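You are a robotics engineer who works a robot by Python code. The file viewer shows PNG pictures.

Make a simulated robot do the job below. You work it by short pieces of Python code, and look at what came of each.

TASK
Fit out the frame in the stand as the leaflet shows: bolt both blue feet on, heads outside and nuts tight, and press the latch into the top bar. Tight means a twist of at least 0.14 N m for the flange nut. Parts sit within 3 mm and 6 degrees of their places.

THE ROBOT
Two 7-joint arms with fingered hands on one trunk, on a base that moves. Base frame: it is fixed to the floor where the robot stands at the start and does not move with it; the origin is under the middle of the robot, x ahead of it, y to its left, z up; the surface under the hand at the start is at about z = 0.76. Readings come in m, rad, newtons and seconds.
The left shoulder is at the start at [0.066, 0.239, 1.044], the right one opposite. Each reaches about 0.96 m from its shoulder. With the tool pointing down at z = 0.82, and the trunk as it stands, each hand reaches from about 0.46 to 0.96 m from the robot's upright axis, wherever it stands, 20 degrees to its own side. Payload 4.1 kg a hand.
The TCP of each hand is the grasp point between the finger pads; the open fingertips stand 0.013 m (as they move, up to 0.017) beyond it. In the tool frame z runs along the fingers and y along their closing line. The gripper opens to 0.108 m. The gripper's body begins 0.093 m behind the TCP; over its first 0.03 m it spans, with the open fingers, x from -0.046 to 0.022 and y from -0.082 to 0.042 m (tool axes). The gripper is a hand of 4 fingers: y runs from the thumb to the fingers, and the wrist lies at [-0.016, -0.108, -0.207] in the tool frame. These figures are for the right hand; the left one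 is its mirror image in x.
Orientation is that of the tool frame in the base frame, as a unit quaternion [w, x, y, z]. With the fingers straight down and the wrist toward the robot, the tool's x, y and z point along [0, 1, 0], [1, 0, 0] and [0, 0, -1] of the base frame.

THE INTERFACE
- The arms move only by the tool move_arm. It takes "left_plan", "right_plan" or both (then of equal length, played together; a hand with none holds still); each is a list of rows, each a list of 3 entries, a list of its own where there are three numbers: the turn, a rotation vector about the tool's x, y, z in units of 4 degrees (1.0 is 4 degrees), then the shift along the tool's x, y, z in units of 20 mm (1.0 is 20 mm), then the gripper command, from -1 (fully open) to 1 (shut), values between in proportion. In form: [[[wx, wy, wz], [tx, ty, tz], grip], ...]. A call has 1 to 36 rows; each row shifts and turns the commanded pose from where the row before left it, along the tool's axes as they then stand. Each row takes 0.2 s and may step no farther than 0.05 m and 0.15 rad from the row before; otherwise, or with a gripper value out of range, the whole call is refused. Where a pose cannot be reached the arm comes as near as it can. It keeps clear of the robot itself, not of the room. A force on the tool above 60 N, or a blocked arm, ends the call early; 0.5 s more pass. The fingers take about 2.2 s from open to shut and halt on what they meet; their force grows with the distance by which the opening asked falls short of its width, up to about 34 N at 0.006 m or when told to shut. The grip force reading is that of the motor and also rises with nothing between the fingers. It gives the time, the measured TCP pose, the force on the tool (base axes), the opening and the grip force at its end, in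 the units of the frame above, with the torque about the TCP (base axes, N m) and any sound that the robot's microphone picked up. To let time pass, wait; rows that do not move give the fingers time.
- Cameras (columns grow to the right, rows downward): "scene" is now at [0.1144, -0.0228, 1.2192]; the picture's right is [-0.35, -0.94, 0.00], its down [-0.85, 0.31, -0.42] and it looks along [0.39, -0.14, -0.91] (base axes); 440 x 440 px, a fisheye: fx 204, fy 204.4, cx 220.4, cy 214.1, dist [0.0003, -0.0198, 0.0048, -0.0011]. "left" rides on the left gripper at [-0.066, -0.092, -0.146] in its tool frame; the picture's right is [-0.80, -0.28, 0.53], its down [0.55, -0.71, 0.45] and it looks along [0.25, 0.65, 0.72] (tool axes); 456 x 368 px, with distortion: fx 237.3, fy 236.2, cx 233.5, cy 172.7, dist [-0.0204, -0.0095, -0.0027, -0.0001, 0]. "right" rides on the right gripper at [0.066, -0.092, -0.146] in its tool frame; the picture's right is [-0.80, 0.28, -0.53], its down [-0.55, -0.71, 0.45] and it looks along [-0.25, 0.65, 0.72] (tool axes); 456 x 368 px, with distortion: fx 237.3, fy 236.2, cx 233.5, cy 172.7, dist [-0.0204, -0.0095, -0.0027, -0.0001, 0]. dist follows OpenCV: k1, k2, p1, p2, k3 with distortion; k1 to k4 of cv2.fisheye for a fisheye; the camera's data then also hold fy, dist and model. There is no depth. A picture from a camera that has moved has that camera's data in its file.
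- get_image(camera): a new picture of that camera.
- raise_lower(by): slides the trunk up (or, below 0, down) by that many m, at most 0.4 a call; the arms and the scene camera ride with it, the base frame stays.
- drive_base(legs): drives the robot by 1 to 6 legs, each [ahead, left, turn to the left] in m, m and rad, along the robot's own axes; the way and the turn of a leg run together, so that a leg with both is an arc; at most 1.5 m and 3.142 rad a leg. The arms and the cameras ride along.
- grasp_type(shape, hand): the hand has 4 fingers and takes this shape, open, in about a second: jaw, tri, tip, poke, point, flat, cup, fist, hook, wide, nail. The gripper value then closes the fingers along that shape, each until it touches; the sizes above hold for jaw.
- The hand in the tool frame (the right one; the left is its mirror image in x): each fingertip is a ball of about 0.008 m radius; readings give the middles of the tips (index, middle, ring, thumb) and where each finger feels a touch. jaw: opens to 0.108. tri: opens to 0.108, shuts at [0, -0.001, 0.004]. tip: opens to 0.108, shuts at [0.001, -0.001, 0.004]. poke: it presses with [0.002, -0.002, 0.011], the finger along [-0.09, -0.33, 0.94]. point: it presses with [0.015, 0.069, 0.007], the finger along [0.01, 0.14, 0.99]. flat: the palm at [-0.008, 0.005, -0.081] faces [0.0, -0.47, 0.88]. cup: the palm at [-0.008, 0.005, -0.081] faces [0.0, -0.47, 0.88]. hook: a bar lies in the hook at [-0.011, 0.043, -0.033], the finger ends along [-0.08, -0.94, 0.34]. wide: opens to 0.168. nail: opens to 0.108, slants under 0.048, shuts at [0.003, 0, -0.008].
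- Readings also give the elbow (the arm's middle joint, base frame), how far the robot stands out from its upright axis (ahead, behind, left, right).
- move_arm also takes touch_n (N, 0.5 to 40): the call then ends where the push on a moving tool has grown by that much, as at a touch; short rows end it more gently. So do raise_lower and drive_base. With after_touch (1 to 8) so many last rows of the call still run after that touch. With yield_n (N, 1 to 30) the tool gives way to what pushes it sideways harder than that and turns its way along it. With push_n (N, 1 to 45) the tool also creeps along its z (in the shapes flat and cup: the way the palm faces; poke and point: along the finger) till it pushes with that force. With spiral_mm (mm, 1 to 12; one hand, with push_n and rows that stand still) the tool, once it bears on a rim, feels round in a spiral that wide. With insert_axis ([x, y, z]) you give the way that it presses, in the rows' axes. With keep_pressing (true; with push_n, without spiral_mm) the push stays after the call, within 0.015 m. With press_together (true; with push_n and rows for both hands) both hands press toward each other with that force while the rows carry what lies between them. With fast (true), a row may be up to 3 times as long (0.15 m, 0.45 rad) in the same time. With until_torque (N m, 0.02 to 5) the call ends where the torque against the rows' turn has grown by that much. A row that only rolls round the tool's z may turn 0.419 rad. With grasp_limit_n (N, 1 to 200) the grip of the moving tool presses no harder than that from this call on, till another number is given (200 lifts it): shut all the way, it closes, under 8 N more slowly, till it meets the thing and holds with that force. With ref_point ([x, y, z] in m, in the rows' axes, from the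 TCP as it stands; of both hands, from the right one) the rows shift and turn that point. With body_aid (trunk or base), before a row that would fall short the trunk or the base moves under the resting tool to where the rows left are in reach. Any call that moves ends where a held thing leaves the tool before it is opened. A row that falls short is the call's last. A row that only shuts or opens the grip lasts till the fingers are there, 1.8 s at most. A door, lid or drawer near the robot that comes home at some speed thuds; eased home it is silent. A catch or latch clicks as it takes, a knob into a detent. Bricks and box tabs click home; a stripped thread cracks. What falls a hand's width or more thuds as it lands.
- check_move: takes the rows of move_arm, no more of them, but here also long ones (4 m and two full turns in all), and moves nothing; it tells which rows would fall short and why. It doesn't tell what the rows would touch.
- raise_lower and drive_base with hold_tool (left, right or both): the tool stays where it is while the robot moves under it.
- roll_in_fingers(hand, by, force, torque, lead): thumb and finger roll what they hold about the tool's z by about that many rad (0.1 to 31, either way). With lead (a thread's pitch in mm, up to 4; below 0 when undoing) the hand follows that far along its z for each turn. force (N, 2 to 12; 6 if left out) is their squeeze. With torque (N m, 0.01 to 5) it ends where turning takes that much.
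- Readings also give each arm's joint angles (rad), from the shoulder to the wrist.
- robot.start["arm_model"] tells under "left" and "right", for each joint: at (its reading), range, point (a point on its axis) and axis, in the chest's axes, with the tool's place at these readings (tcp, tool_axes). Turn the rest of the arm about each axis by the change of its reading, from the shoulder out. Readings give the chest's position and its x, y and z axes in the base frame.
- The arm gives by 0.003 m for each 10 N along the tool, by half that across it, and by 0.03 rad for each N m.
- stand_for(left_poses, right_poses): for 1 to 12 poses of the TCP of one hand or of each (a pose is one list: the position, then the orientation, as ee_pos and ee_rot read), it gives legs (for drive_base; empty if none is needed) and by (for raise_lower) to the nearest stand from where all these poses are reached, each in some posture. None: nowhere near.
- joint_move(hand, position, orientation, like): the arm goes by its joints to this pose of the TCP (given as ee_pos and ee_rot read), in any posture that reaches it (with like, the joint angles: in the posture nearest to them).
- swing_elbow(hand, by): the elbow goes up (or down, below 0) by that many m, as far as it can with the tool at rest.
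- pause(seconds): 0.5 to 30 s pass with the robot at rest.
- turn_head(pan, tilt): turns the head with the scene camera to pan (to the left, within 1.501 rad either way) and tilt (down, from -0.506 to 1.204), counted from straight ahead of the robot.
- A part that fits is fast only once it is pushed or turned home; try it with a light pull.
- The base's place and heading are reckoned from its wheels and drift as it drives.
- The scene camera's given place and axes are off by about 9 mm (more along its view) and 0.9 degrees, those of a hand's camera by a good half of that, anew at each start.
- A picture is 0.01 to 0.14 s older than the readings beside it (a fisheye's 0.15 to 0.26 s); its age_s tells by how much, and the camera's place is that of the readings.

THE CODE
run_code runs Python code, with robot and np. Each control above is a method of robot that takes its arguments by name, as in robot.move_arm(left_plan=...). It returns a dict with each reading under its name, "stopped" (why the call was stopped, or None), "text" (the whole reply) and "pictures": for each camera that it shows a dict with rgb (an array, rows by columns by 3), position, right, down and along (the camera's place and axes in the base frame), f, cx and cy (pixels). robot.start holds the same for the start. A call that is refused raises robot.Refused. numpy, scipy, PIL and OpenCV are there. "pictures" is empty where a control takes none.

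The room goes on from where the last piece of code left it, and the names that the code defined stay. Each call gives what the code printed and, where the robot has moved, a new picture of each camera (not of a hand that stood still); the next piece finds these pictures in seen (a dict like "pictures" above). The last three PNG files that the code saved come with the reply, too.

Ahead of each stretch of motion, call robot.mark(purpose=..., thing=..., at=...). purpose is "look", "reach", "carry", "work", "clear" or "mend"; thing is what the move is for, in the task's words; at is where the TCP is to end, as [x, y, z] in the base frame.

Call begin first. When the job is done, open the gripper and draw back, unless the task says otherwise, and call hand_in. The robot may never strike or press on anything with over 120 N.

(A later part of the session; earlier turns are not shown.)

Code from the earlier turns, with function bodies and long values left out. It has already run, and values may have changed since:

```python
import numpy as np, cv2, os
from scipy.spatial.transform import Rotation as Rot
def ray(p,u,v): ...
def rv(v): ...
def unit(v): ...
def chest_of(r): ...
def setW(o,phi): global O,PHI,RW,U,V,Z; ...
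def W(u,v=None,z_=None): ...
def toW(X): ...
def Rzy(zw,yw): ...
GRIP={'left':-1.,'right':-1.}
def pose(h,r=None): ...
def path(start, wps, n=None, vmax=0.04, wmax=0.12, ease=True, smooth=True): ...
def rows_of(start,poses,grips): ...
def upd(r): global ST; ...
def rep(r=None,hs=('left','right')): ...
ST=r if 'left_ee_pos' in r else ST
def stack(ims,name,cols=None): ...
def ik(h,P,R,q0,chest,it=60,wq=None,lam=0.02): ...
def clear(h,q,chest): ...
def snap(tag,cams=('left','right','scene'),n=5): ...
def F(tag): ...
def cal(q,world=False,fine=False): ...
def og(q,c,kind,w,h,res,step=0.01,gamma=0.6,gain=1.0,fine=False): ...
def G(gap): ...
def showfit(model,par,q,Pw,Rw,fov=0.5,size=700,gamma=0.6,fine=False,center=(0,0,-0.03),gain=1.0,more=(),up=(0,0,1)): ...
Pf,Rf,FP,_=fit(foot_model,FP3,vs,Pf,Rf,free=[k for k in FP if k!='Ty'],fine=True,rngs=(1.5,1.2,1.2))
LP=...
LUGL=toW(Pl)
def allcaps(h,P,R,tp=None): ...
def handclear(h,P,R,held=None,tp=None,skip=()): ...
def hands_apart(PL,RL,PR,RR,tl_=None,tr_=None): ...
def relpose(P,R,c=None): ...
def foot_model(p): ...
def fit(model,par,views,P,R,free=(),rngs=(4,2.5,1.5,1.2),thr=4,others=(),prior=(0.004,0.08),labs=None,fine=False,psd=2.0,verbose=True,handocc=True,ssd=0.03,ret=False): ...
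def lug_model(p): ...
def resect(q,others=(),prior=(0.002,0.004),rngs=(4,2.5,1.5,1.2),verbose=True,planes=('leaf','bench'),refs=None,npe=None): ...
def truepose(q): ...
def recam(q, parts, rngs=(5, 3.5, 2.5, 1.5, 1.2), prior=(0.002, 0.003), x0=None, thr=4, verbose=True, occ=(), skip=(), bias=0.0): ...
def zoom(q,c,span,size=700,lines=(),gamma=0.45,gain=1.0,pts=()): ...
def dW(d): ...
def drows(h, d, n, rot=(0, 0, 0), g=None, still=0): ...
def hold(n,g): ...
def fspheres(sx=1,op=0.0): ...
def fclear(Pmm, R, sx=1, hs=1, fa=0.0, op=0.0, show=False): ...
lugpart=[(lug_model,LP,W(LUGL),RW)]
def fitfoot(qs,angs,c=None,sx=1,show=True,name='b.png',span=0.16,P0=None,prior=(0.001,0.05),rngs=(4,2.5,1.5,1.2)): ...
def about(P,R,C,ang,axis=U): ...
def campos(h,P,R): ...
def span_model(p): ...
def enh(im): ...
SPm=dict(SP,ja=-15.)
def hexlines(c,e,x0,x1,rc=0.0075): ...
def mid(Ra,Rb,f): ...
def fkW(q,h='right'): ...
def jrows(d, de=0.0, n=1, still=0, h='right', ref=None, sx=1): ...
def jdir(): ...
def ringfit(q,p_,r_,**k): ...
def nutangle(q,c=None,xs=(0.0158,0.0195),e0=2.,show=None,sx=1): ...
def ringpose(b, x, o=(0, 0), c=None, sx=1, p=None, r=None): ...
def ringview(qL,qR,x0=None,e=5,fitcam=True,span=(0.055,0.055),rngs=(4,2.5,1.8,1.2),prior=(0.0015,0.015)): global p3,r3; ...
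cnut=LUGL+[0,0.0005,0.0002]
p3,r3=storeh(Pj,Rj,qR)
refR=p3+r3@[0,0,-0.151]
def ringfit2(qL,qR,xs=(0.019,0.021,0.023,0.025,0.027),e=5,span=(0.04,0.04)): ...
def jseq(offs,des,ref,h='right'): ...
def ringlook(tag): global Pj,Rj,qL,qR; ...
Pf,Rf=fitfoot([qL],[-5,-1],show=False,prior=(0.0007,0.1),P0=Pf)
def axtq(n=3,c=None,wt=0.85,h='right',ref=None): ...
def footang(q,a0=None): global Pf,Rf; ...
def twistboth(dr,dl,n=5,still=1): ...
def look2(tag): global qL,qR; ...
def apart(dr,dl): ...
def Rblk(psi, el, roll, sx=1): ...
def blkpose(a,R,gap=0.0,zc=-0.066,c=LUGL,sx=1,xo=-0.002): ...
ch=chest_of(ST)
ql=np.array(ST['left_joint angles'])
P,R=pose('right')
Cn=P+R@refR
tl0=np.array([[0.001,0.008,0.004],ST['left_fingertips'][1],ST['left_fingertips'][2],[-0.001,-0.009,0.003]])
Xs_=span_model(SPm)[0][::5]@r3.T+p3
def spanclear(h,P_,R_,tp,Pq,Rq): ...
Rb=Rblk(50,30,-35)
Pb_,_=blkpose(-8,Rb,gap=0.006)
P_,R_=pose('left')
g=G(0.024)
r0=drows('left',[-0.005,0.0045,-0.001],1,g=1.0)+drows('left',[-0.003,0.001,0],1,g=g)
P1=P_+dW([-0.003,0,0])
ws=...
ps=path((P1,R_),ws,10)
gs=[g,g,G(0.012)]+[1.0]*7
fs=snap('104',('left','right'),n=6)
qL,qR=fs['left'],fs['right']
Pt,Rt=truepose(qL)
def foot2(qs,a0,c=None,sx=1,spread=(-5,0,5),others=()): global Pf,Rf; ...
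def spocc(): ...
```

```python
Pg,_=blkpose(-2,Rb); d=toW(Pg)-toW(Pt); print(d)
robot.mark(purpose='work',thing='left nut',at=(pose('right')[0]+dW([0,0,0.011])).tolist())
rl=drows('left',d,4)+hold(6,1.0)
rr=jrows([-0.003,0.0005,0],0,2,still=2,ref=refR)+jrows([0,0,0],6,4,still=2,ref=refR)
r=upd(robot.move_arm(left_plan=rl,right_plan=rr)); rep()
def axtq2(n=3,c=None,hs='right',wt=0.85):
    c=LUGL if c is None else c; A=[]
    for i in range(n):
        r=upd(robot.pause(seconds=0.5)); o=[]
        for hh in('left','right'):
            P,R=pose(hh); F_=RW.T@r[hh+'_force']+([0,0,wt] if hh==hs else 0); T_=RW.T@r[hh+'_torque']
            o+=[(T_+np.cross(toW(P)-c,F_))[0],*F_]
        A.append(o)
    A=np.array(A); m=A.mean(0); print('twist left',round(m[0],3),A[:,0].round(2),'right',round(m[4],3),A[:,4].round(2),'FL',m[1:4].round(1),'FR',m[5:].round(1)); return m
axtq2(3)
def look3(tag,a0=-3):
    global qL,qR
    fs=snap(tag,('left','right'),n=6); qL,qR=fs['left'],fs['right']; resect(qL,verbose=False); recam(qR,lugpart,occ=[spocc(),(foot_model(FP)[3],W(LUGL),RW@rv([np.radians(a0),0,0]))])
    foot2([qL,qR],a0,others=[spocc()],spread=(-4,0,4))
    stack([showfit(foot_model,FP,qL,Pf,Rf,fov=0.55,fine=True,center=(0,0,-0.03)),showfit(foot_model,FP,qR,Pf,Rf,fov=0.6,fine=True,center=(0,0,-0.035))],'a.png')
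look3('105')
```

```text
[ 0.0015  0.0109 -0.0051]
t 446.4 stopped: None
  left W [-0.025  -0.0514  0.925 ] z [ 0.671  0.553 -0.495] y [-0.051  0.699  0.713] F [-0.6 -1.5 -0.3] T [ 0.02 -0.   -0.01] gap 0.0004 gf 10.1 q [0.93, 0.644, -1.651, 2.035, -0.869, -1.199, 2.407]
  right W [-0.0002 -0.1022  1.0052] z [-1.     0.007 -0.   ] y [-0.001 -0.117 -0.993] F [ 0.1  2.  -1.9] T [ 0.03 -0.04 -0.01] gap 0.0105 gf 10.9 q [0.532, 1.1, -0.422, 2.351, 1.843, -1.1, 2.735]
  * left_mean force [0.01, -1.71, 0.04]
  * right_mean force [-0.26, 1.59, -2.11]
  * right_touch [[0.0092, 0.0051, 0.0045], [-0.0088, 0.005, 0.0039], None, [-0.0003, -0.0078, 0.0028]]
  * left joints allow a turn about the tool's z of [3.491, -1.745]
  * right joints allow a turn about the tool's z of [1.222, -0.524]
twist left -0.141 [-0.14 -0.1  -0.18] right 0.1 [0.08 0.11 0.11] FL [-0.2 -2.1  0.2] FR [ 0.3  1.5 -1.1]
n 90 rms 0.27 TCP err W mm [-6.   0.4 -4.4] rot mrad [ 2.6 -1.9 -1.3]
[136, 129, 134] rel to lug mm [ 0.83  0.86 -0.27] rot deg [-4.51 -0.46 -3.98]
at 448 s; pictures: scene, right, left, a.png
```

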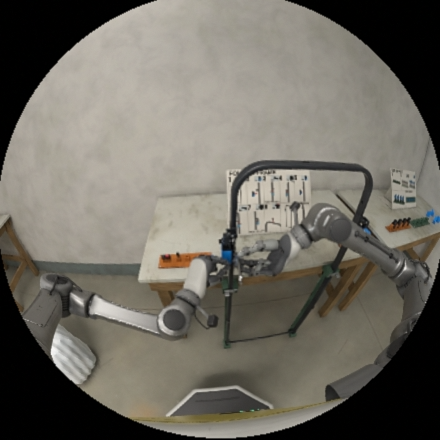

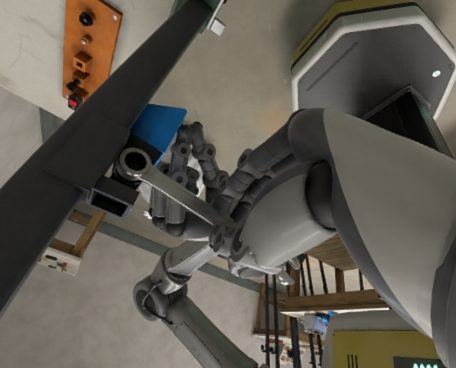

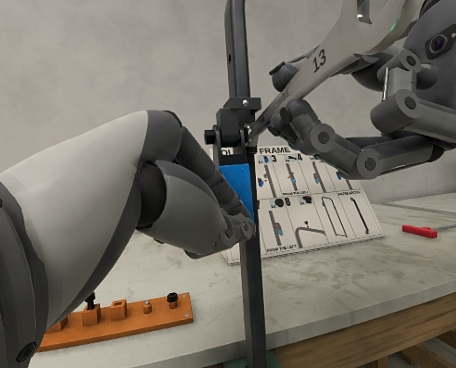

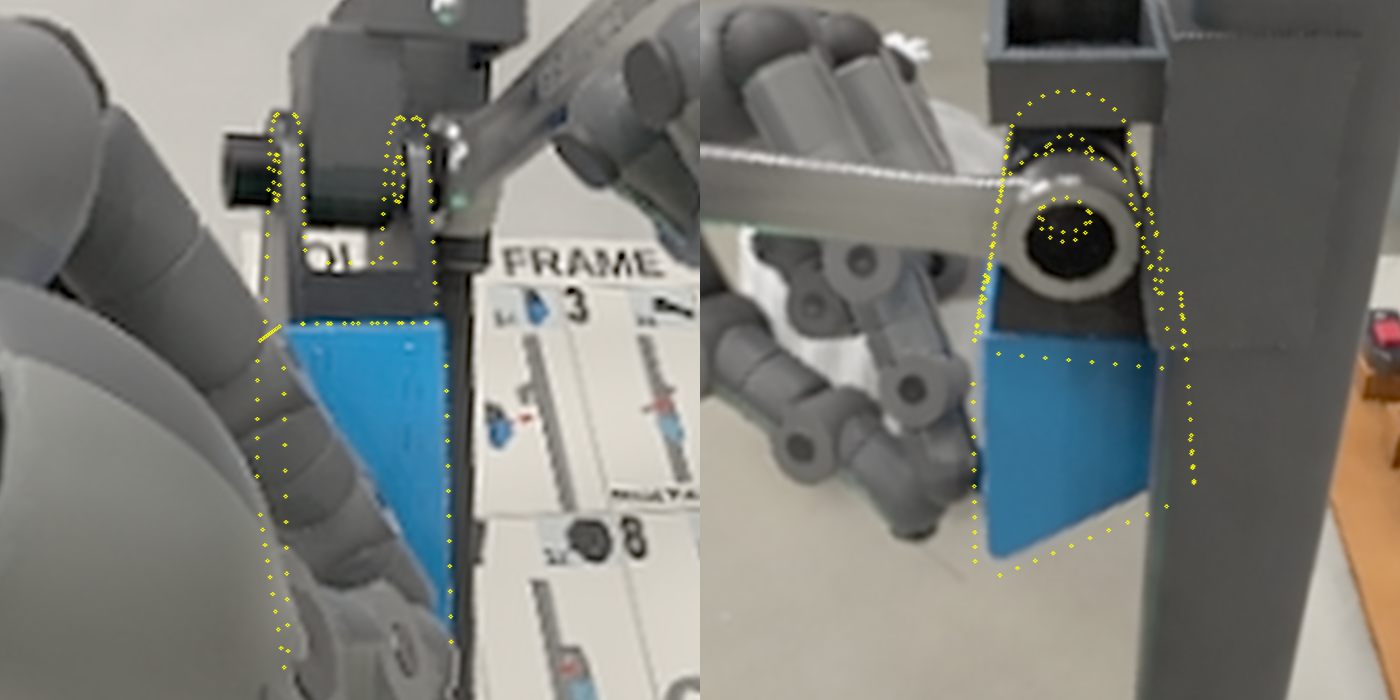

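```python
r=upd(robot.move_arm(right_plan=jrows([0,-0.0008,0],9,5,still=1,ref=refR))); rep(); axtq2(4)
fs=snap('106',('left','right'),n=6); qL,qR=fs['left'],fs['right']; resect(qL,verbose=False)
stack([zoom(F('L105'),W(LUGL),0.07,gamma=0.5),zoom(qL,W(LUGL),0.07,gamma=0.5)],'a.png')
```

```text
t 449.6 stopped: None
  left W [-0.0248 -0.0515  0.9251] z [ 0.671  0.553 -0.495] y [-0.051  0.699  0.713] F [ 0.4 -2.8  0.5] T [ 0.02 -0.    0.01] gap 0.0004 gf 10.0 q [0.93, 0.644, -1.651, 2.037, -0.869, -1.199, 2.407]
  right W [-0.0006 -0.1006  1.0175] z [-1.     0.005  0.002] y [-0.003 -0.269 -0.963] F [ 0.6  2.6 -2. ] T [ 0.03  0.01 -0.02] gap 0.0091 gf 11.5 q [0.597, 1.094, -0.421, 2.29, 1.988, -1.162, 2.806]
  * right_touch [[0.0101, 0.0052, 0.0041], [-0.0082, 0.0049, 0.0033], None, [-0.0001, -0.0077, 0.0022]]
  * right joints allow a turn about the tool's z of [1.047, -0.698]
twist left -0.142 [-0.12 -0.18 -0.17 -0.11] right 0.144 [0.09 0.19 0.14 0.17] FL [ 0.1 -1.9  0.2] FR [-0.   1.7 -2.1]
at 452 s; pictures: scene, right, a.png
```

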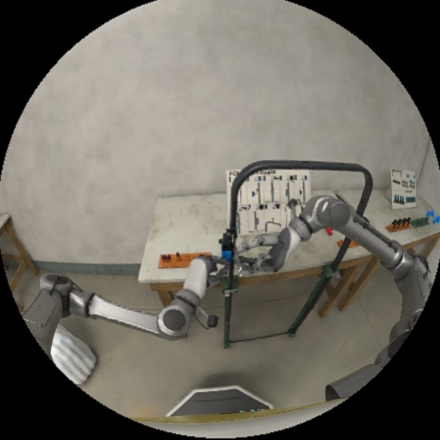

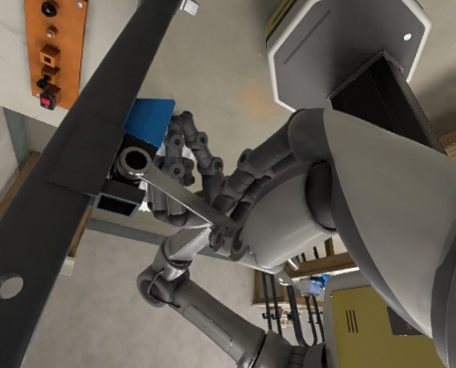

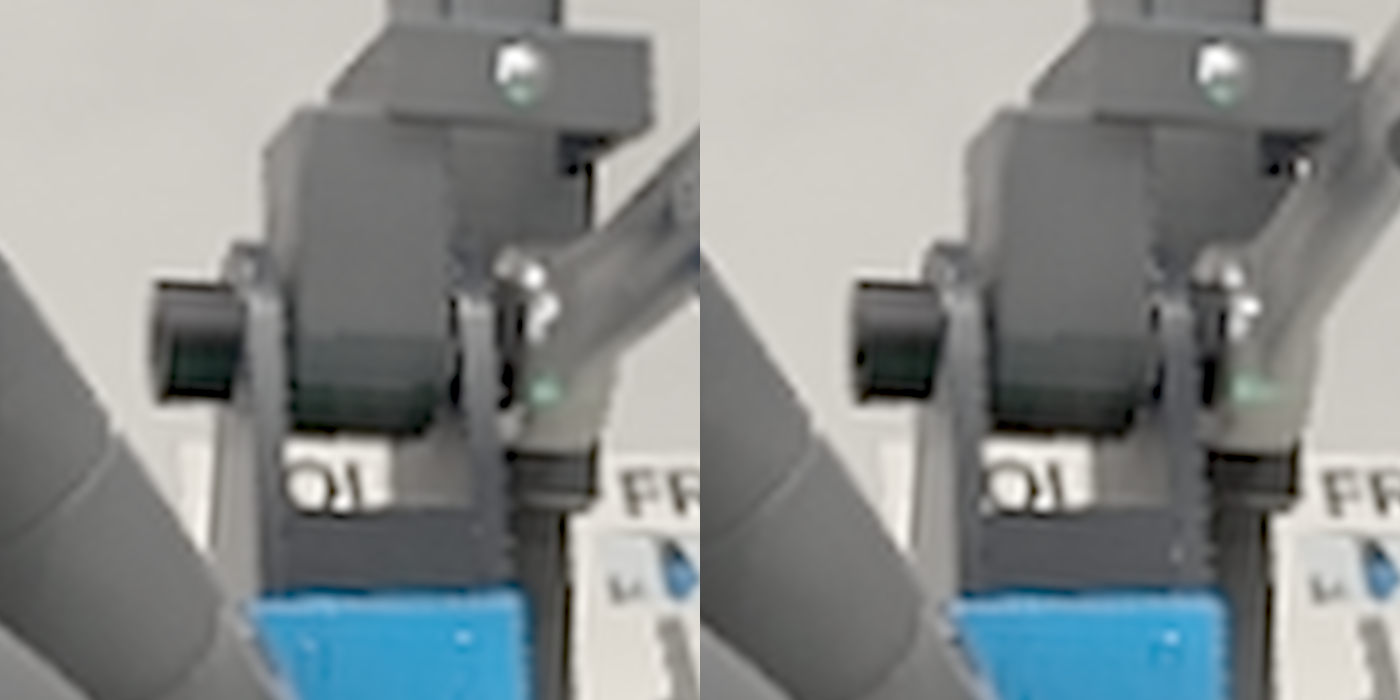

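```python
P,R=pose('right'); a=about(P,R,P+R@refR,-np.radians(13)); q,e=ik('right',*a,np.array(ST['right_joint angles']),chest_of(ST)); print(q.round(2),clear('right',q,chest_of(ST)),handclear('right',*a,tp=ST['right_fingertips']))
r=upd(robot.move_arm(right_plan=jrows([0,-0.0005,0.0003],13,6,still=1,ref=refR))); rep(); axtq2(5)
```

```text
[ 0.68  1.08 -0.43  2.17  2.18 -1.26  2.91] (np.float64(0.03), 'wr-top', array([ 0.45, -0.29,  1.06]), array([ 0.21, -0.06,  1.14])) (0.0358, 'f1-footL')
t 453.6 stopped: None
  left W [-0.025  -0.0515  0.925 ] z [ 0.671  0.553 -0.495] y [-0.051  0.699  0.713] F [-0.7 -1.7 -1. ] T [-0.01  0.   -0.01] gap 0.0004 gf 10.0 q [0.929, 0.644, -1.651, 2.037, -0.869, -1.201, 2.405]
  right W [ 0.0004 -0.0966  1.0346] z [-1.     0.001 -0.002] y [ 0.001 -0.48  -0.877] F [ 0.1  2.5 -3.3] T [ 0.07 -0.04  0.  ] gap 0.0095 gf 11.0 q [0.677, 1.08, -0.429, 2.183, 2.175, -1.257, 2.911]
  * right_touch [[0.0102, 0.0043, 0.0042], [-0.0089, 0.006, 0.0039], None, [0.0, -0.0081, 0.0024]]
  * right joints allow a turn about the tool's z of [0.698, -0.873]
twist left -0.191 [-0.19 -0.25 -0.22 -0.17 -0.12] right 0.155 [0.07 0.13 0.21 0.12 0.24] FL [-0.2 -2.4 -0.2] FR [ 0.2  2.7 -3. ]
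at 456 s; pictures: scene, right
```

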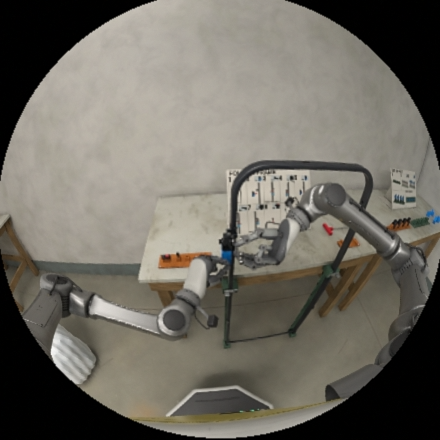

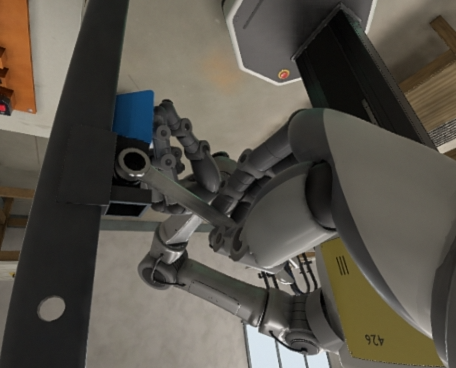

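```python
def axtq3(sec=2.0,c=None,hs='right',wt=0.85):
    c=LUGL if c is None else c; r=upd(robot.pause(seconds=sec)); o=[]
    for hh in('left','right'):
        P,R=pose(hh); F_=RW.T@r[hh+'_force']+([0,0,wt] if hh==hs else 0); T_=RW.T@r[hh+'_torque']; o+=[round(float((T_+np.cross(toW(P)-c,F_))[0]),3),round(float(np.cross(toW(P)-c,F_)[0]),3),F_.round(2)]
    print('twist (total, from force, F) left/right',o); return o
P,R=pose('left'); C=W(LUGL); ps=[about(P,R,C,np.radians(20)*k/7) for k in range(1,8)]
print([handclear('left',*x,tp=ST['left_fingertips'],skip=('footL',)) for x in ps[::2]],hands_apart(*ps[-1],*pose('right'),tl_=ST['left_fingertips'],tr_=ST['right_fingertips']))
robot.mark(purpose='work',thing='left nut',at=ps[-1][0].tolist())
r=upd(robot.move_arm(left_plan=rows_of((P,R),ps,[1.0]*7)+hold(1,1.0),touch_n=6)); rep(); axtq3(); axtq3(1.5)
```

```text
[(0.0108, 'f0-lugL'), (0.0112, 'f0-lugL'), (0.0117, 'f0-lugL'), (0.0115, 'f1-postL')] (0.0628, 'f0-f1')
t 458.2 stopped: None
  left W [-0.0267 -0.0231  0.9193] z [ 0.671  0.688 -0.275] y [-0.05   0.412  0.91 ] F [ 0.7 -2.6  0. ] T [-0.   -0.03  0.01] gap 0.0004 gf 10.2 q [0.922, 0.604, -1.669, 1.766, -1.267, -1.213, 2.567]
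  right W [ 0.0004 -0.0962  1.0343] z [-1.     0.003 -0.002] y [ 0.    -0.478 -0.878] F [-1.5  3.4 -4. ] T [ 0.03 -0.02  0.01] gap 0.0095 gf 10.7 q [0.679, 1.08, -0.429, 2.183, 2.176, -1.257, 2.911]
  * right_touch [[0.0106, 0.0051, 0.004], [-0.0102, 0.0061, 0.0032], None, [-0.0005, -0.0086, 0.0029]]
  * left joints allow a turn about the tool's z of [4.887, -2.443]
twist (total, from force, F) left/right [-0.114, -0.124, array([-0.46, -1.65, -0.9 ]), 0.09, 0.061, array([ 0.46,  3.57, -2.75])]
twist (total, from force, F) left/right [-0.158, -0.164, array([-0.95, -2.18, -0.9 ]), 0.194, 0.151, array([ 0.01,  1.32, -2.75])]
at 462 s; pictures: scene, left
```

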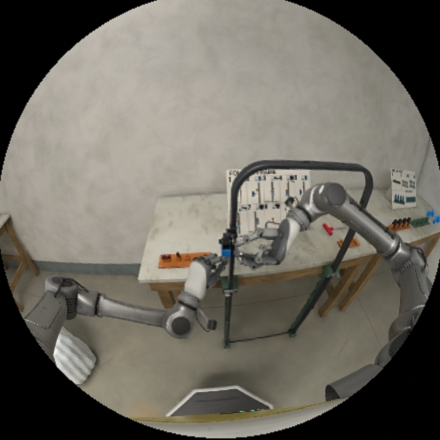

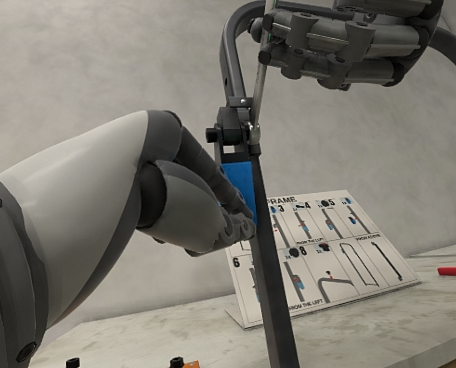

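```python
print({k:v for k,v in ST.items() if 'force' in k or 'torque' in k or 'sound' in k or 'heard' in k})
print(ST['text'])
```

```text
{'left_force': [-0.6, -2.3, -0.9], 'left_mean force': [-0.22, -1.43, -0.9], 'left_torque': [0.01, -0.02, -0.04], 'left_grip_force': 10.6, 'right_force': [-0.2, 1.3, -3.6], 'right_mean force': [-0.35, 2.87, -3.6], 'right_torque': [0.04, 0.02, -0.01], 'right_grip_force': 10.9}
t: 461.7
left_ee_pos: [0.3738, 0.7924, 0.9192]
left_ee_rot: [0.274, 0.113, 0.79, 0.536]
left_force: [-0.6, -2.3, -0.9]
left_mean force: [-0.22, -1.43, -0.9]
left_torque: [0.01, -0.02, -0.04]
left_finger_gap: 0.0004
left_grip_force: 10.6
left_shape: tip
left_fingertips: [[-0.0042, 0.0042, 0.0042], [0.0087, -0.003, -0.063], [0.0278, -0.0048, -0.0708], [-0.0015, -0.0063, 0.0028]]
left_joint angles: [0.922, 0.604, -1.669, 1.766, -1.267, -1.213, 2.567]
left_elbow: [-0.0506, 0.5382, 0.9858]
right_ee_pos: [0.412, 0.7243, 1.0347]
right_ee_rot: [0.313, -0.579, -0.407, 0.633]
right_force: [-0.2, 1.3, -3.6]
right_mean force: [-0.35, 2.87, -3.6]
right_torque: [0.04, 0.02, -0.01]
right_finger_gap: 0.0087
right_grip_force: 10.9
right_shape: tri
right_fingertips: [[0.0097, 0.0108, 0.004], [-0.0102, 0.0109, 0.004], [-0.027, -0.003, -0.0711], [0.0003, -0.0148, 0.0032]]
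right_touch: [[0.0096, 0.0051, 0.0041], [-0.0102, 0.0051, 0.004], -, [0.0, -0.0071, 0.0036]]
right_joint angles: [0.677, 1.08, -0.429, 2.183, 2.176, -1.257, 2.911]
right_elbow: [0.881, 0.5986, 1.0576]
trunk travel left (down, up): [-0.676, 0.264]
robot x, y, heading: [0.3961, 0.2244, 1.745]
stands out: [0.613, 0.289, 0.46, 0.629]
chest position: [0.3971, 0.2332, 1.1697]
chest axes: [[-0.1752, 0.9845, -0.0043], [-0.9845, -0.1752, 0.0009], [0.0001, 0.0044, 1.0]]
head pan, tilt: [-0.119, 0.6]
at 462 s; pictures: none, as the robot has not moved
```

```python
def twistmean(r=None,c=None,hs='right',wt=0.85):
    r=r or ST; c=LUGL if c is None else c; o=[]
    for hh in('left','right'):
        P,R=pose(hh,r); F_=RW.T@r[hh+'_mean force']+([0,0,wt] if hh==hs else 0); T_=RW.T@r[hh+'_torque']; o+=[hh,round(float(np.cross(toW(P)-c,F_)[0]),3),'+',round(float(T_[0]),3),F_.round(2)]
    print(*o)
def creep(n,f):
    P,R=pose('left'); d=toW(P)-LUGL; t=unit(np.array([0,-d[2],d[1]])+0.12*np.array([0,-d[1],-d[2]])); ax=R.T@dW(t); f0=fkW({'st':ST},'left')[0]
    r=upd(robot.move_arm(left_plan=hold(n,1.0),push_n=f,insert_axis=ax.tolist())); print('t',r['t'],r['stopped'],'moved mm',((fkW({'st':ST},'left')[0]-f0)*1000).round(1)); twistmean()
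creep(10,3.0); creep(10,3.0)
r=upd(robot.pause(seconds=1.5)); twistmean()
```

```text
t 464.2 None moved mm [0.4 0.4 0.3]
left -0.149 + -0.01 [-0.35 -1.96 -0.72] right 0.126 + 0.01 [ 0.01  2.45 -3.03]
t 466.7 None moved mm [-0.8  1.9  0. ]
left -0.217 + 0.041 [-0.47 -2.87 -0.21] right 0.141 + 0.042 [-0.06  3.12 -3.59]
left -0.197 + 0.008 [-0.45 -2.6  -0.42] right 0.166 + 0.055 [ 0.1   2.96 -3.85]
at 468 s; pictures: scene
```

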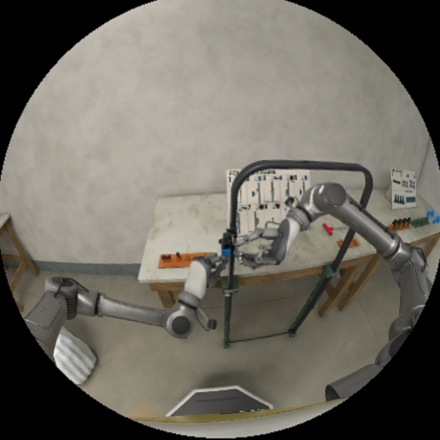

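```python
creep(12,3.8)
r=upd(robot.pause(seconds=1.5)); twistmean()
print([k for k in ST if 'sound' in k or 'hear' in k])
```

```text
t 471.1 None moved mm [ 0.4 -0.4 -0.2]
left -0.227 + 0.038 [-0.29 -2.94 -0.67] right 0.165 + 0.003 [-0.    3.01 -3.85]
left -0.225 + 0.018 [-0.11 -2.92 -0.38] right 0.169 + 0.062 [-0.35  2.84 -3.81]
[]
at 473 s; pictures: scene
```

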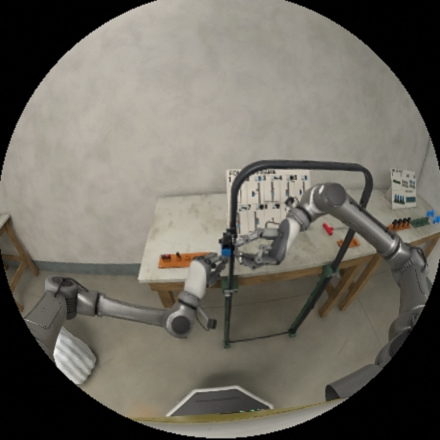

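```python
P,R=pose('left'); w=np.array([.6,1,1,1,1,1,.7,.4,.2]); an=np.radians(16)*np.cumsum(w)/w.sum(); ps=[about(P,R,C,a) for a in an]
q,e=ik('left',*ps[-1],np.array(ST['left_joint angles']),chest_of(ST)); print(q.round(2),e,clear('left',q,chest_of(ST))[:2],handclear('left',*ps[-1],tp=ST['left_fingertips'],skip=('footL',)))
robot.mark(purpose='work',thing='left nut',at=ps[-1][0].tolist())
r=upd(robot.move_arm(left_plan=rows_of((P,R),ps,[1.0]*len(ps))+hold(4,1.0))); rep(); twistmean()
r=upd(robot.pause(seconds=1.0)); twistmean()
```

```text
[ 0.94  0.55 -1.67  1.53 -1.52 -1.3   2.69] 2.1347484710357908e-06 (np.float64(0.029), 'wr-lugL') (0.003, 'th1-postL')
t 475.7 stopped: None
  left W [-0.0263  0.0009  0.9211] z [ 0.672  0.737 -0.078] y [-0.051  0.151  0.987] F [-0.5 -2.1 -2.2] T [0.   0.02 0.01] gap 0.0004 gf 9.9 q [0.944, 0.55, -1.667, 1.532, -1.515, -1.292, 2.688]
  right W [ 0.0006 -0.0962  1.0343] z [-1.     0.004 -0.003] y [ 0.001 -0.479 -0.878] F [-0.4  3.7 -5. ] T [ 0.03 -0.01 -0.02] gap 0.0098 gf 11.2 q [0.677, 1.082, -0.429, 2.185, 2.175, -1.257, 2.911]
  * left_mean force [0.36, -2.57, -2.3]
  * right_mean force [-0.39, 2.73, -5.2]
  * right_touch [[0.0089, 0.0052, 0.0037], [-0.0082, 0.0063, 0.0036], None, [-0.0004, -0.0078, 0.003]]
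  * left joints allow a turn about the tool's z of [2.269, -2.618]
left -0.246 + 0.003 [-0.05 -2.59 -2.3 ] right 0.212 + 0.028 [ 0.04  2.76 -4.35]
left -0.235 + 0.002 [-0.36 -2.53 -2.04] right 0.185 + 0.011 [-0.23  2.77 -3.99]
at 477 s; pictures: scene, left
```

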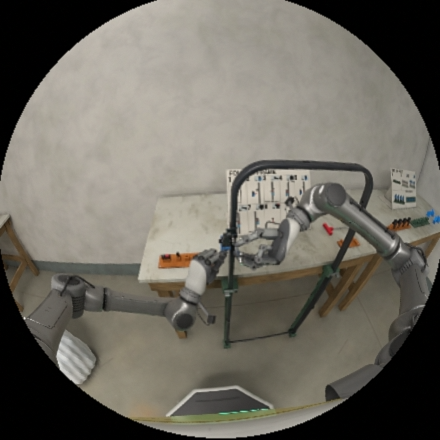

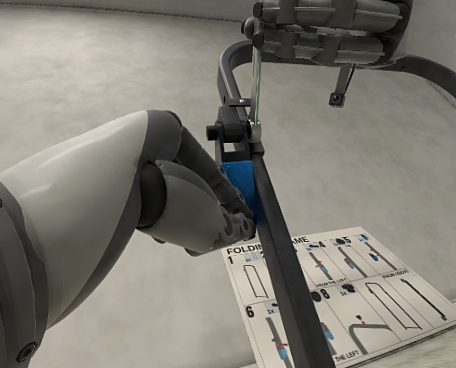

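```python
P,R=pose('left'); a0=np.degrees(np.arctan2(*( (toW(P)-LUGL)[[1,2]]*[1,-1]))); print('TCP angle',a0)
w=np.array([2.5,2.5,0,0,0,0,0]+[2.5,4,4,4,4,4,4,3,2,1]); an=-np.radians(np.cumsum(w)); print(np.degrees(an[-1]))
pl=[about(P,R,C,a) for a in an]; rl=rows_of((P,R),pl,[1.0]*len(pl))+hold(2,1.0)
Pq,Rq=pose('right'); xr=RW.T@Rq[:,0]
P1=Pq+dW(0.0028*xr); wsr=[(Pq+dW(0.0014*xr),Rq),(P1,Rq),(P1,Rq),(P1+dW([0.003,0,0]),Rq),(P1+dW([0.007,0,0]),Rq),(P1+dW([0.012,-0.001,0]),Rq),(P1+dW([0.018,-0.006,-0.002]),Rq)]
Rn_=ringpose(25,0.05,p=p3,r=r3)[1]
wsr+=path(wsr[-1],[(W(0.05,-0.125,1.02),mid(Rq,Rn_,0.3)),(W(0.11,-0.135,0.985),Rn_)],12)
rr=rows_of((Pq,Rq),wsr,[1.0]*len(wsr)); print(len(rl),len(rr))
heldS=span_model(SPm)[0][::4]@r3.T+p3
print([handclear('right',*x,held=heldS,tp=ST['right_fingertips'],skip=('footL',)) for x in wsr[4::2]])
robot.mark(purpose='clear',thing='left nut and foot',at=wsr[-1][0].tolist())
r=upd(robot.move_arm(left_plan=rl,right_plan=rr)); rep()
fs=snap('107',('left','right'),n=8); qL,qR=fs['left'],fs['right']; resect(qL); resect(qR,others=[spocc()])
foot2([qL,qR],0,spread=(-6,-2,2,8,16),others=[spocc()])
stack([showfit(foot_model,FP,qL,Pf,Rf,fov=0.6,fine=True,center=(0,0,-0.03)),showfit(foot_model,FP,qR,Pf,Rf,fov=0.45,fine=True,center=(0,0,-0.035))],'a.png')
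```

```text
TCP angle 17.71381921878461
-37.5
19 19
[(0.0034, 'held-sleeveL'), (0.0094, 'held-sleeveL'), (0.0187, 'held-tubeL'), (0.0357, 'held-tubeL'), (0.0516, 'held-tubeL'), (0.0674, 'held-tubeL'), (0.0842, 'held-tubeL'), (0.0955, 'held-tubeL')]
t 479.4 stopped: stopped in row 11 (right hand): the held thing left the tool; the commanded pose is now the measured one
  left W [-0.0272 -0.0138  0.9191] z [ 0.669  0.705 -0.234] y [-0.053  0.36   0.931] F [-0.7 -0.2 -0.7] T [0.01 0.03 0.03] gap 0.0004 gf 10.1 q [0.916, 0.592, -1.653, 1.7, -1.333, -1.21, 2.606]
  right W [ 0.0335 -0.1088  1.026 ] z [-1.     0.002 -0.002] y [ 0.002 -0.352 -0.936] F [ 0.3 -0.1  0.6] T [-0.01 -0.06  0.  ] gap 0.0 gf 3.1 q [0.55, 1.161, -0.339, 2.257, 2.136, -1.229, 2.775]
  * left joints allow a turn about the tool's z of [5.236, -2.443]
  * right joints allow a turn about the tool's z of [0.873, -0.698]
  * heard thud
  * stopped in row 11 (right hand) the held thing left the tool; the commanded pose is now the measured one
L107 pts 278 edges 110 rms 0.15 0.25 TCP err W mm [ 0.5 -0.6  0.2] rot mrad [ 0.2 -2.2 -1.6]
R107 pts 0 edges 136 rms None 0.33 TCP err W mm [ 2.2 -1.7  5.1] rot mrad [-7.4 -5.8 -1. ]
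[94, 106, 100, 84, 76] rel to lug mm [ 0.45  1.18 -1.13] rot deg [-0.73 -3.29  0.83]
at 480 s; pictures: scene, right, left, a.png
```

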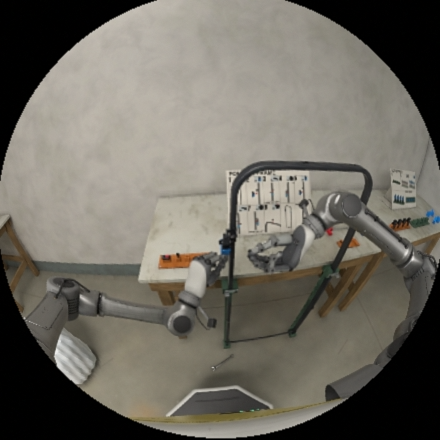

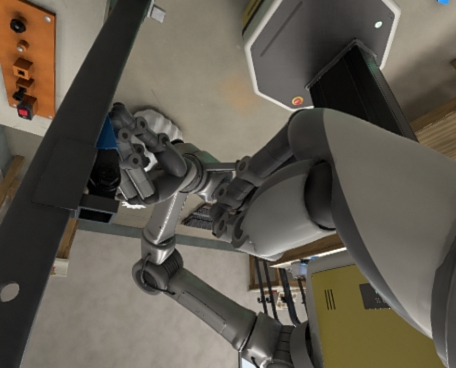

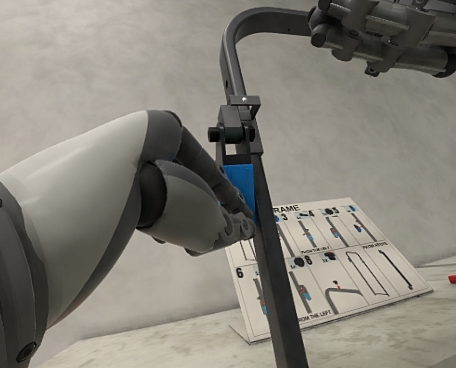

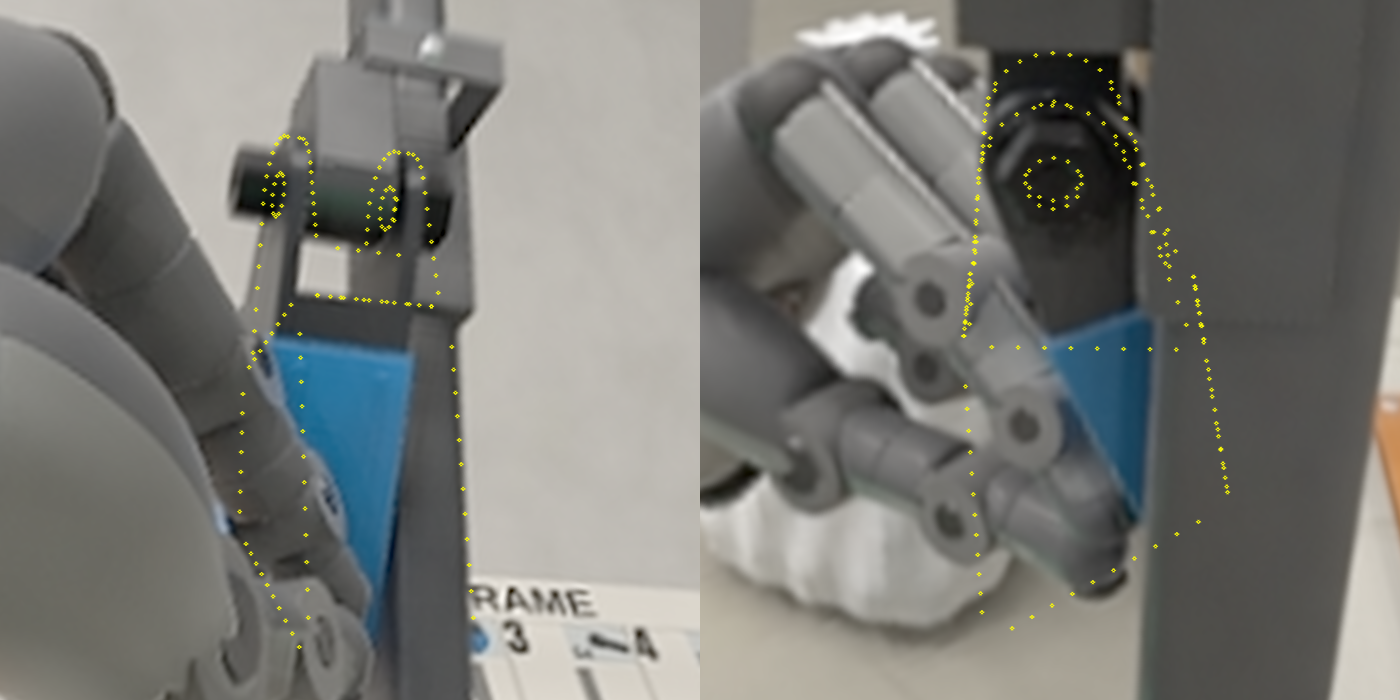

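```python
import inspect
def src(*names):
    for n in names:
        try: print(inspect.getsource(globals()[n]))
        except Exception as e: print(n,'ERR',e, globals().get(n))
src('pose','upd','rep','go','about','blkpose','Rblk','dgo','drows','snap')
```

```text
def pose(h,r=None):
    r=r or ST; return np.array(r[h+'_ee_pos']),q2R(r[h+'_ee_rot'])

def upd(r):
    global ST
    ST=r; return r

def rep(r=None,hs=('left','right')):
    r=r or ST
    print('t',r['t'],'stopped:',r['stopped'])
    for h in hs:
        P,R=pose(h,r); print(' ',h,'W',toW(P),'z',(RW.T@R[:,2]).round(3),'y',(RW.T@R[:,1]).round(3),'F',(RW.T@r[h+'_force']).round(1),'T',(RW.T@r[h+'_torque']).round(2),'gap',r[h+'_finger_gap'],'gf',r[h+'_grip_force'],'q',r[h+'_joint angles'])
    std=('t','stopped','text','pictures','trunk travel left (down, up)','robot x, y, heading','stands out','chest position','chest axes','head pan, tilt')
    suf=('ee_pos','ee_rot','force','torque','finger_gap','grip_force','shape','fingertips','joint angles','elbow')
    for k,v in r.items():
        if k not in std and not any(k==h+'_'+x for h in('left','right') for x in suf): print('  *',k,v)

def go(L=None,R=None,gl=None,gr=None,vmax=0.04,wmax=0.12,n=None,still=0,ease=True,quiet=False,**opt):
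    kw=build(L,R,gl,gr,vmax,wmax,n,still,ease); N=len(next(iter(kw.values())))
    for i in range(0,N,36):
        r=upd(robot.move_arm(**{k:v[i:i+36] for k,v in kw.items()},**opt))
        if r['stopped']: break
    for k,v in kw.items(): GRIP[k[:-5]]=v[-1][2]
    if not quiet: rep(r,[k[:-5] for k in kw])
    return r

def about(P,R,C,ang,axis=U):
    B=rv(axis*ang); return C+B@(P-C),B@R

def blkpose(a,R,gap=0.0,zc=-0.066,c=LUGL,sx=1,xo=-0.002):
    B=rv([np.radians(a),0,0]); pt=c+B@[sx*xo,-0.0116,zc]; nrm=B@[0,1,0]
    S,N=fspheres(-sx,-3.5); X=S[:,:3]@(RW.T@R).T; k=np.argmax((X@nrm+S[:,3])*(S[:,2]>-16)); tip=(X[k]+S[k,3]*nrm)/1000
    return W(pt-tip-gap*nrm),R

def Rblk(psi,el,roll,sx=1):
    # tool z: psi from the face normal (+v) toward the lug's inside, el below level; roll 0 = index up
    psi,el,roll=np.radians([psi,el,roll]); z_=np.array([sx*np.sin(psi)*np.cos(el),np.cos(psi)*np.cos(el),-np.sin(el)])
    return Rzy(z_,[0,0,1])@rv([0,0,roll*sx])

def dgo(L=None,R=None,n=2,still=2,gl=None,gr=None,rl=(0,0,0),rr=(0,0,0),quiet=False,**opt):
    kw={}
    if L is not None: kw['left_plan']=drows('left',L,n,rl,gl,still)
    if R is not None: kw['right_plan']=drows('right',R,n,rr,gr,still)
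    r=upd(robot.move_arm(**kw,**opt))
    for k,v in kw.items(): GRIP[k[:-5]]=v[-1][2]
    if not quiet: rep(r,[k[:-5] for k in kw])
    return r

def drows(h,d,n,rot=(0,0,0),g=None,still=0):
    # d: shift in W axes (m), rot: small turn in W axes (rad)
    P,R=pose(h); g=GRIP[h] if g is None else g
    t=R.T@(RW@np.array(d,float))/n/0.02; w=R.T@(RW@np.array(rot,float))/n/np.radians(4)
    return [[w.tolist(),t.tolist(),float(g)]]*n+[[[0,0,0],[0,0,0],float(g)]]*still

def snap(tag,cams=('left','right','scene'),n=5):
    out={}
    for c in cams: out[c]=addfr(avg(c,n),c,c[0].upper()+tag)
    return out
at 480 s; pictures: none, as the robot has not moved
```

```python
from PIL import Image
snap('108')
print(F('S108').keys())
for c in 'SLR':
    im=Image.fromarray(np.clip(F(c+'108')['rgb'],0,255).astype('uint8')); im.resize((im.width*2,im.height*2),Image.LANCZOS).save(f'/tmp/{c}108.png')
rep()
print({k:v for k,v in ST.items() if k in ('trunk travel left (down, up)','robot x, y, heading','stands out','chest position','chest axes','head pan, tilt')})
```

```text
dict_keys(['position', 'right', 'down', 'along', 'f', 'cx', 'cy', 'fy', 'dist', 'model', 'age_s', 'rgb', 'cam', 'tag', 'stand', 'st'])
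t 479.4 stopped: stopped in row 11 (right hand): the held thing left the tool; the commanded pose is now the measured one
  left W [-0.0272 -0.0138  0.9191] z [ 0.669  0.705 -0.234] y [-0.053  0.36   0.931] F [-0.7 -0.2 -0.7] T [0.01 0.03 0.03] gap 0.0004 gf 10.1 q [0.916, 0.592, -1.653, 1.7, -1.333, -1.21, 2.606]
  right W [ 0.0335 -0.1088  1.026 ] z [-1.     0.002 -0.002] y [ 0.002 -0.352 -0.936] F [ 0.3 -0.1  0.6] T [-0.01 -0.06  0.  ] gap 0.0 gf 3.1 q [0.55, 1.161, -0.339, 2.257, 2.136, -1.229, 2.775]
  * left joints allow a turn about the tool's z of [5.236, -2.443]
  * right joints allow a turn about the tool's z of [0.873, -0.698]
  * heard thud
  * stopped in row 11 (right hand) the held thing left the tool; the commanded pose is now the measured one
{'trunk travel left (down, up)': [-0.678, 0.262], 'robot x, y, heading': [0.3961, 0.2245, 1.745], 'stands out': [0.589, 0.289, 0.457, 0.652], 'chest position': [0.3955, 0.2338, 1.1707], 'chest axes': [[-0.1751, 0.9845, -0.0051], [-0.9845, -0.1751, 0.0005], [-0.0004, 0.0051, 1.0]], 'head pan, tilt': [-0.119, 0.6]}
at 483 s; pictures: S108.png, L108.png, R108.png
```

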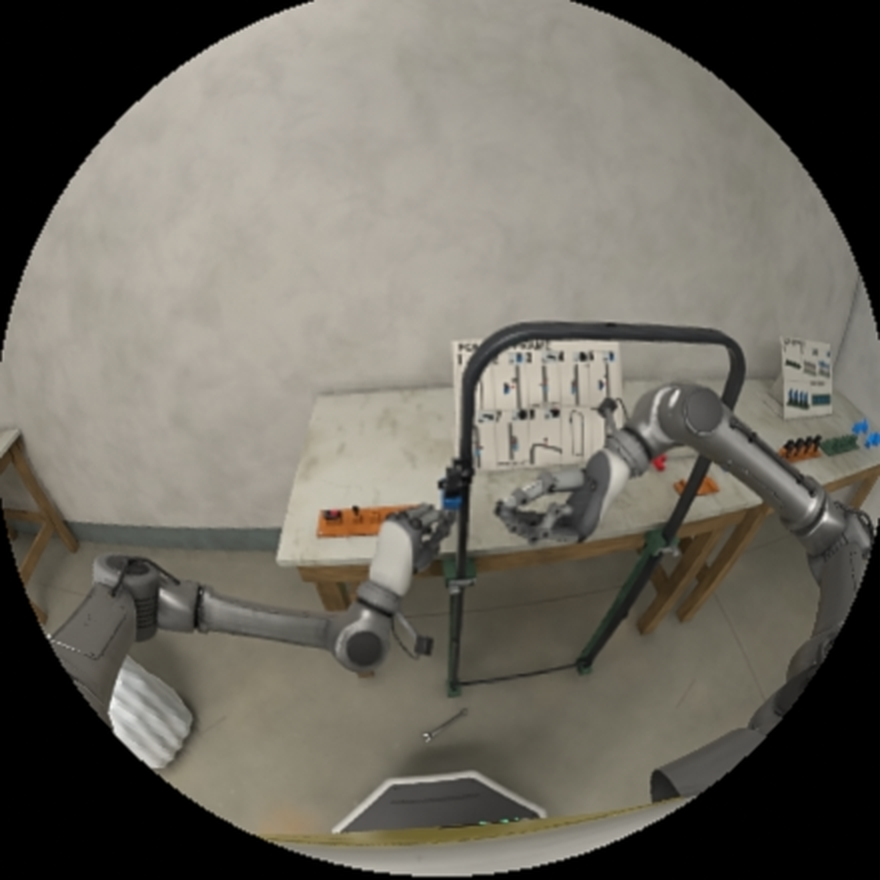

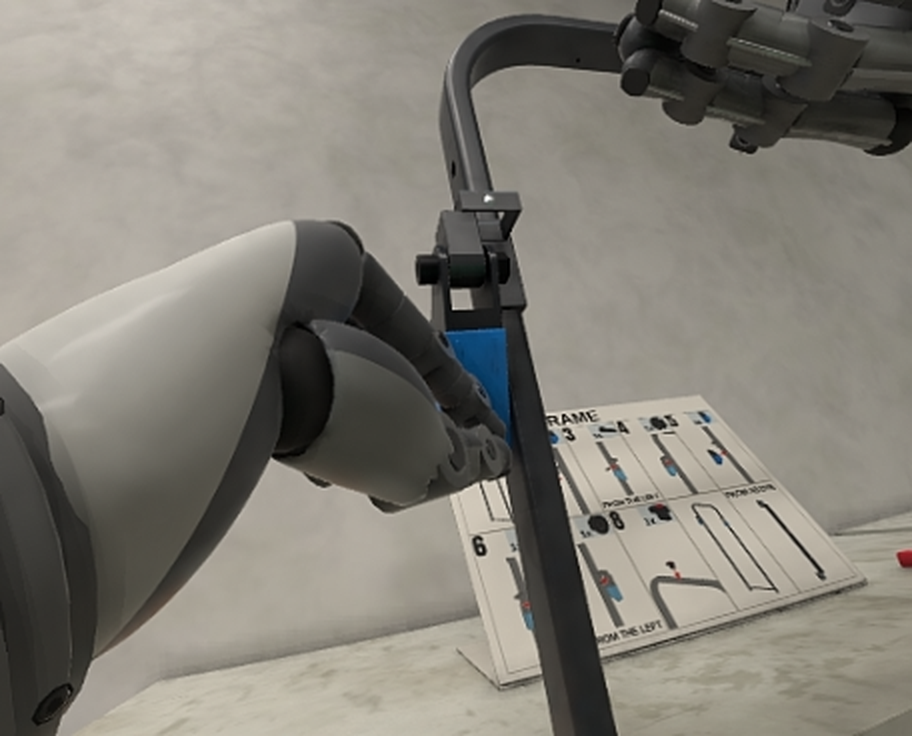

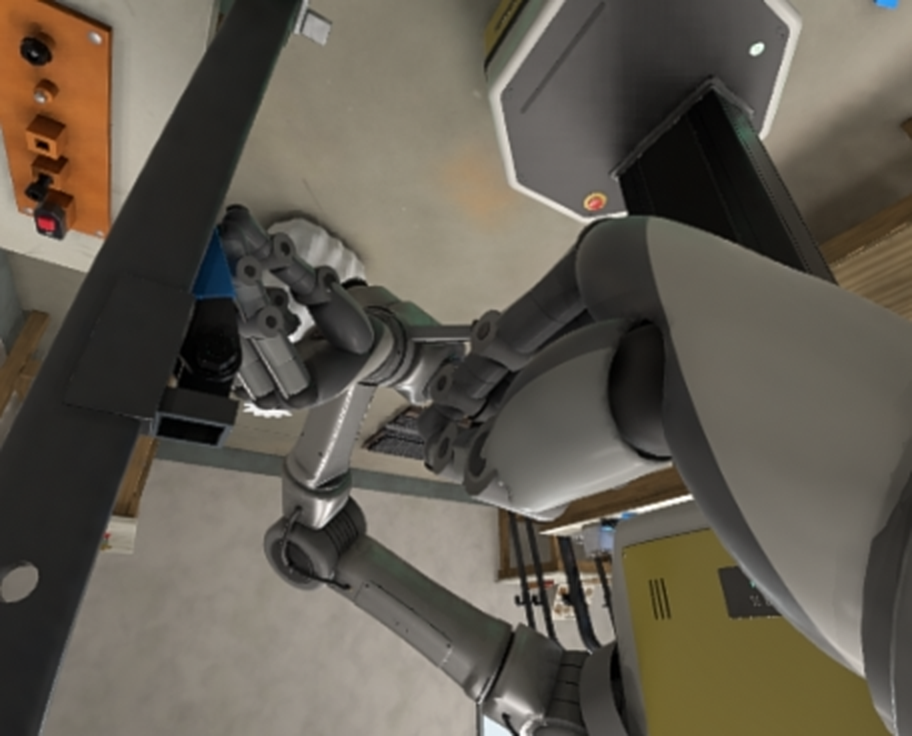

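```python
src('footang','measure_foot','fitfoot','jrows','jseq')
q=cal(F('S108'))
def onplane(q,u,v,z=0.0):
    d=ray(q,u,v); return toW(q['position']+d*(z-q['position'][2])/d[2])
print(onplane(q,214,368,0.004),onplane(q,232,355.5,0.004))
a=og(F('S108'),(-0.05,-0.15,0.003),'top',0.8,0.7,0.001,step=0.05,gamma=0.8)
Image.fromarray(np.clip(np.array(a),0,255).astype('uint8')).save('/tmp/a.png')
```

```text
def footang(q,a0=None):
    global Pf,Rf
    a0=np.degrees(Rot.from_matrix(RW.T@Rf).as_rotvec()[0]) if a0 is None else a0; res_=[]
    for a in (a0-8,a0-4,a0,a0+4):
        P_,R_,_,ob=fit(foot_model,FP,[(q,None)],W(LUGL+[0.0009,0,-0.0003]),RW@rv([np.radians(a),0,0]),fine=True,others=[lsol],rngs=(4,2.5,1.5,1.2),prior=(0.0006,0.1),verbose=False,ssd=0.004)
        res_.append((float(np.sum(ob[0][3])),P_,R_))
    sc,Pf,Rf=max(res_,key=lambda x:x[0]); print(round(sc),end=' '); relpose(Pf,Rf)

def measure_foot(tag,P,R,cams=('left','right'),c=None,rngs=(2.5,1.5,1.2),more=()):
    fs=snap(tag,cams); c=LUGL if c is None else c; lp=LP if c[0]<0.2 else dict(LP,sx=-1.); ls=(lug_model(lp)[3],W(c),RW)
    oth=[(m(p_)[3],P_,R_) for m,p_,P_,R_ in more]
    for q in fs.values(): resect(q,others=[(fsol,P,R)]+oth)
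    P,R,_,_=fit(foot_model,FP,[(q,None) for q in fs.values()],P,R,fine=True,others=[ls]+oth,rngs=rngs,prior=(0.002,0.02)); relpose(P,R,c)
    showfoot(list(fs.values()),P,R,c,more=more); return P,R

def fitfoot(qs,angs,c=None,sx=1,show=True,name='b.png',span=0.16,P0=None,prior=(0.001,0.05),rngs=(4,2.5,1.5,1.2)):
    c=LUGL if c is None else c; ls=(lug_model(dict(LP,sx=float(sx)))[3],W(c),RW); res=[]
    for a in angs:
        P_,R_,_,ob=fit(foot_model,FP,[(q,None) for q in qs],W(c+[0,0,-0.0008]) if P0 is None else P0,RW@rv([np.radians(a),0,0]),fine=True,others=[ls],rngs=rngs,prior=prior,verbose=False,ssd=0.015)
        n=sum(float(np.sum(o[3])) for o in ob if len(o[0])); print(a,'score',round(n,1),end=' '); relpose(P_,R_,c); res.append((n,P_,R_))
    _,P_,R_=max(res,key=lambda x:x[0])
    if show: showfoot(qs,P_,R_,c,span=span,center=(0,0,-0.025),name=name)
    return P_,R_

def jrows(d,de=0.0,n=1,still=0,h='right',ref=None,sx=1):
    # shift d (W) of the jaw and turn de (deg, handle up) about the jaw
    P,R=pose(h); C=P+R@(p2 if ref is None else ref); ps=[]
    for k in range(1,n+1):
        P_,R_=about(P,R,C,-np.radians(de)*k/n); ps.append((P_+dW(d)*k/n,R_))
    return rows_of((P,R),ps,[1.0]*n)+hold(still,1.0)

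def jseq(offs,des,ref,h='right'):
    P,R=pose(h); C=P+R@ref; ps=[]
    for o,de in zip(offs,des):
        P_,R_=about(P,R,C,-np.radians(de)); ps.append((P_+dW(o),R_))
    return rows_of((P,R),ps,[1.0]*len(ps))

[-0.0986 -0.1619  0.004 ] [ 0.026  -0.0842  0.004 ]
at 483 s; pictures: a.png
```

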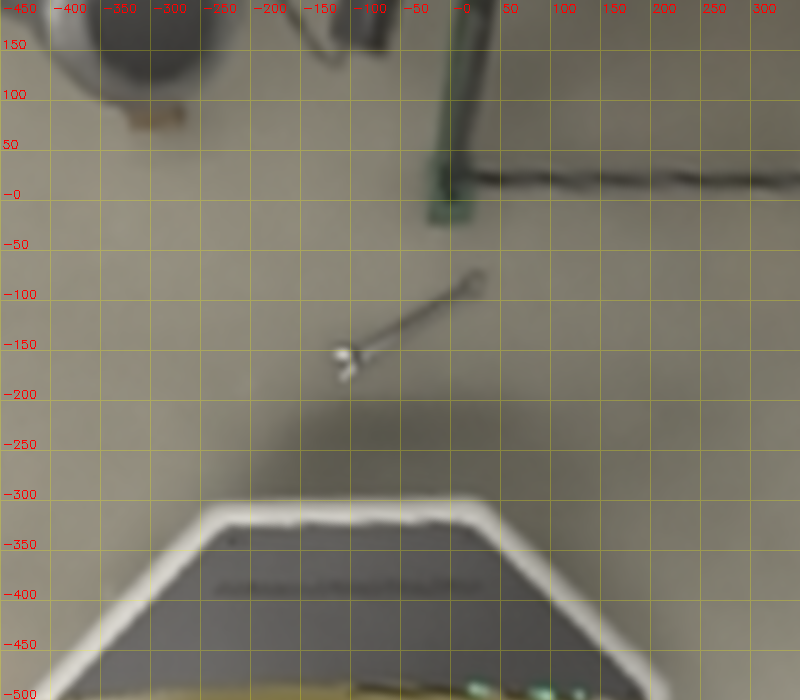

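```python
resect(F('L108')); 
Pf,Rf=fitfoot([F('L108')],[18,22,26])
P,R=pose('left'); Pb,_=blkpose(-3,Rb)
print(toW(Pb), Rot.from_matrix(RW.T@R@Rb.T@RW).as_rotvec(degrees=True))
for a in (15,20,25,28):
    P_,R_=about(P,R,W(LUGL),-np.radians(a)); print(a,toW(P_))
```

```text
L108 pts 269 edges 114 rms 0.14 0.28 TCP err W mm [ 0.6 -1.   0.5] rot mrad [ 0.4 -2.3 -1.5]
18 score 72.4 rel to lug mm [ 0.36  0.36 -1.55] rot deg [24.66 -0.41 -0.67]
22 score 76.6 rel to lug mm [ 0.36  0.35 -1.6 ] rot deg [24.41 -0.3  -0.71]
26 score 77.5 rel to lug mm [ 0.35  0.36 -1.59] rot deg [24.41 -0.34 -0.62]
[-0.0257 -0.0517  0.9246] [23.6162 -0.145  -0.4214]
15 [-0.0272 -0.0337  0.9194]
20 [-0.0272 -0.0402  0.9206]
25 [-0.0272 -0.0466  0.9225]
28 [-0.0272 -0.0504  0.9238]
at 483 s; pictures: b.png
```

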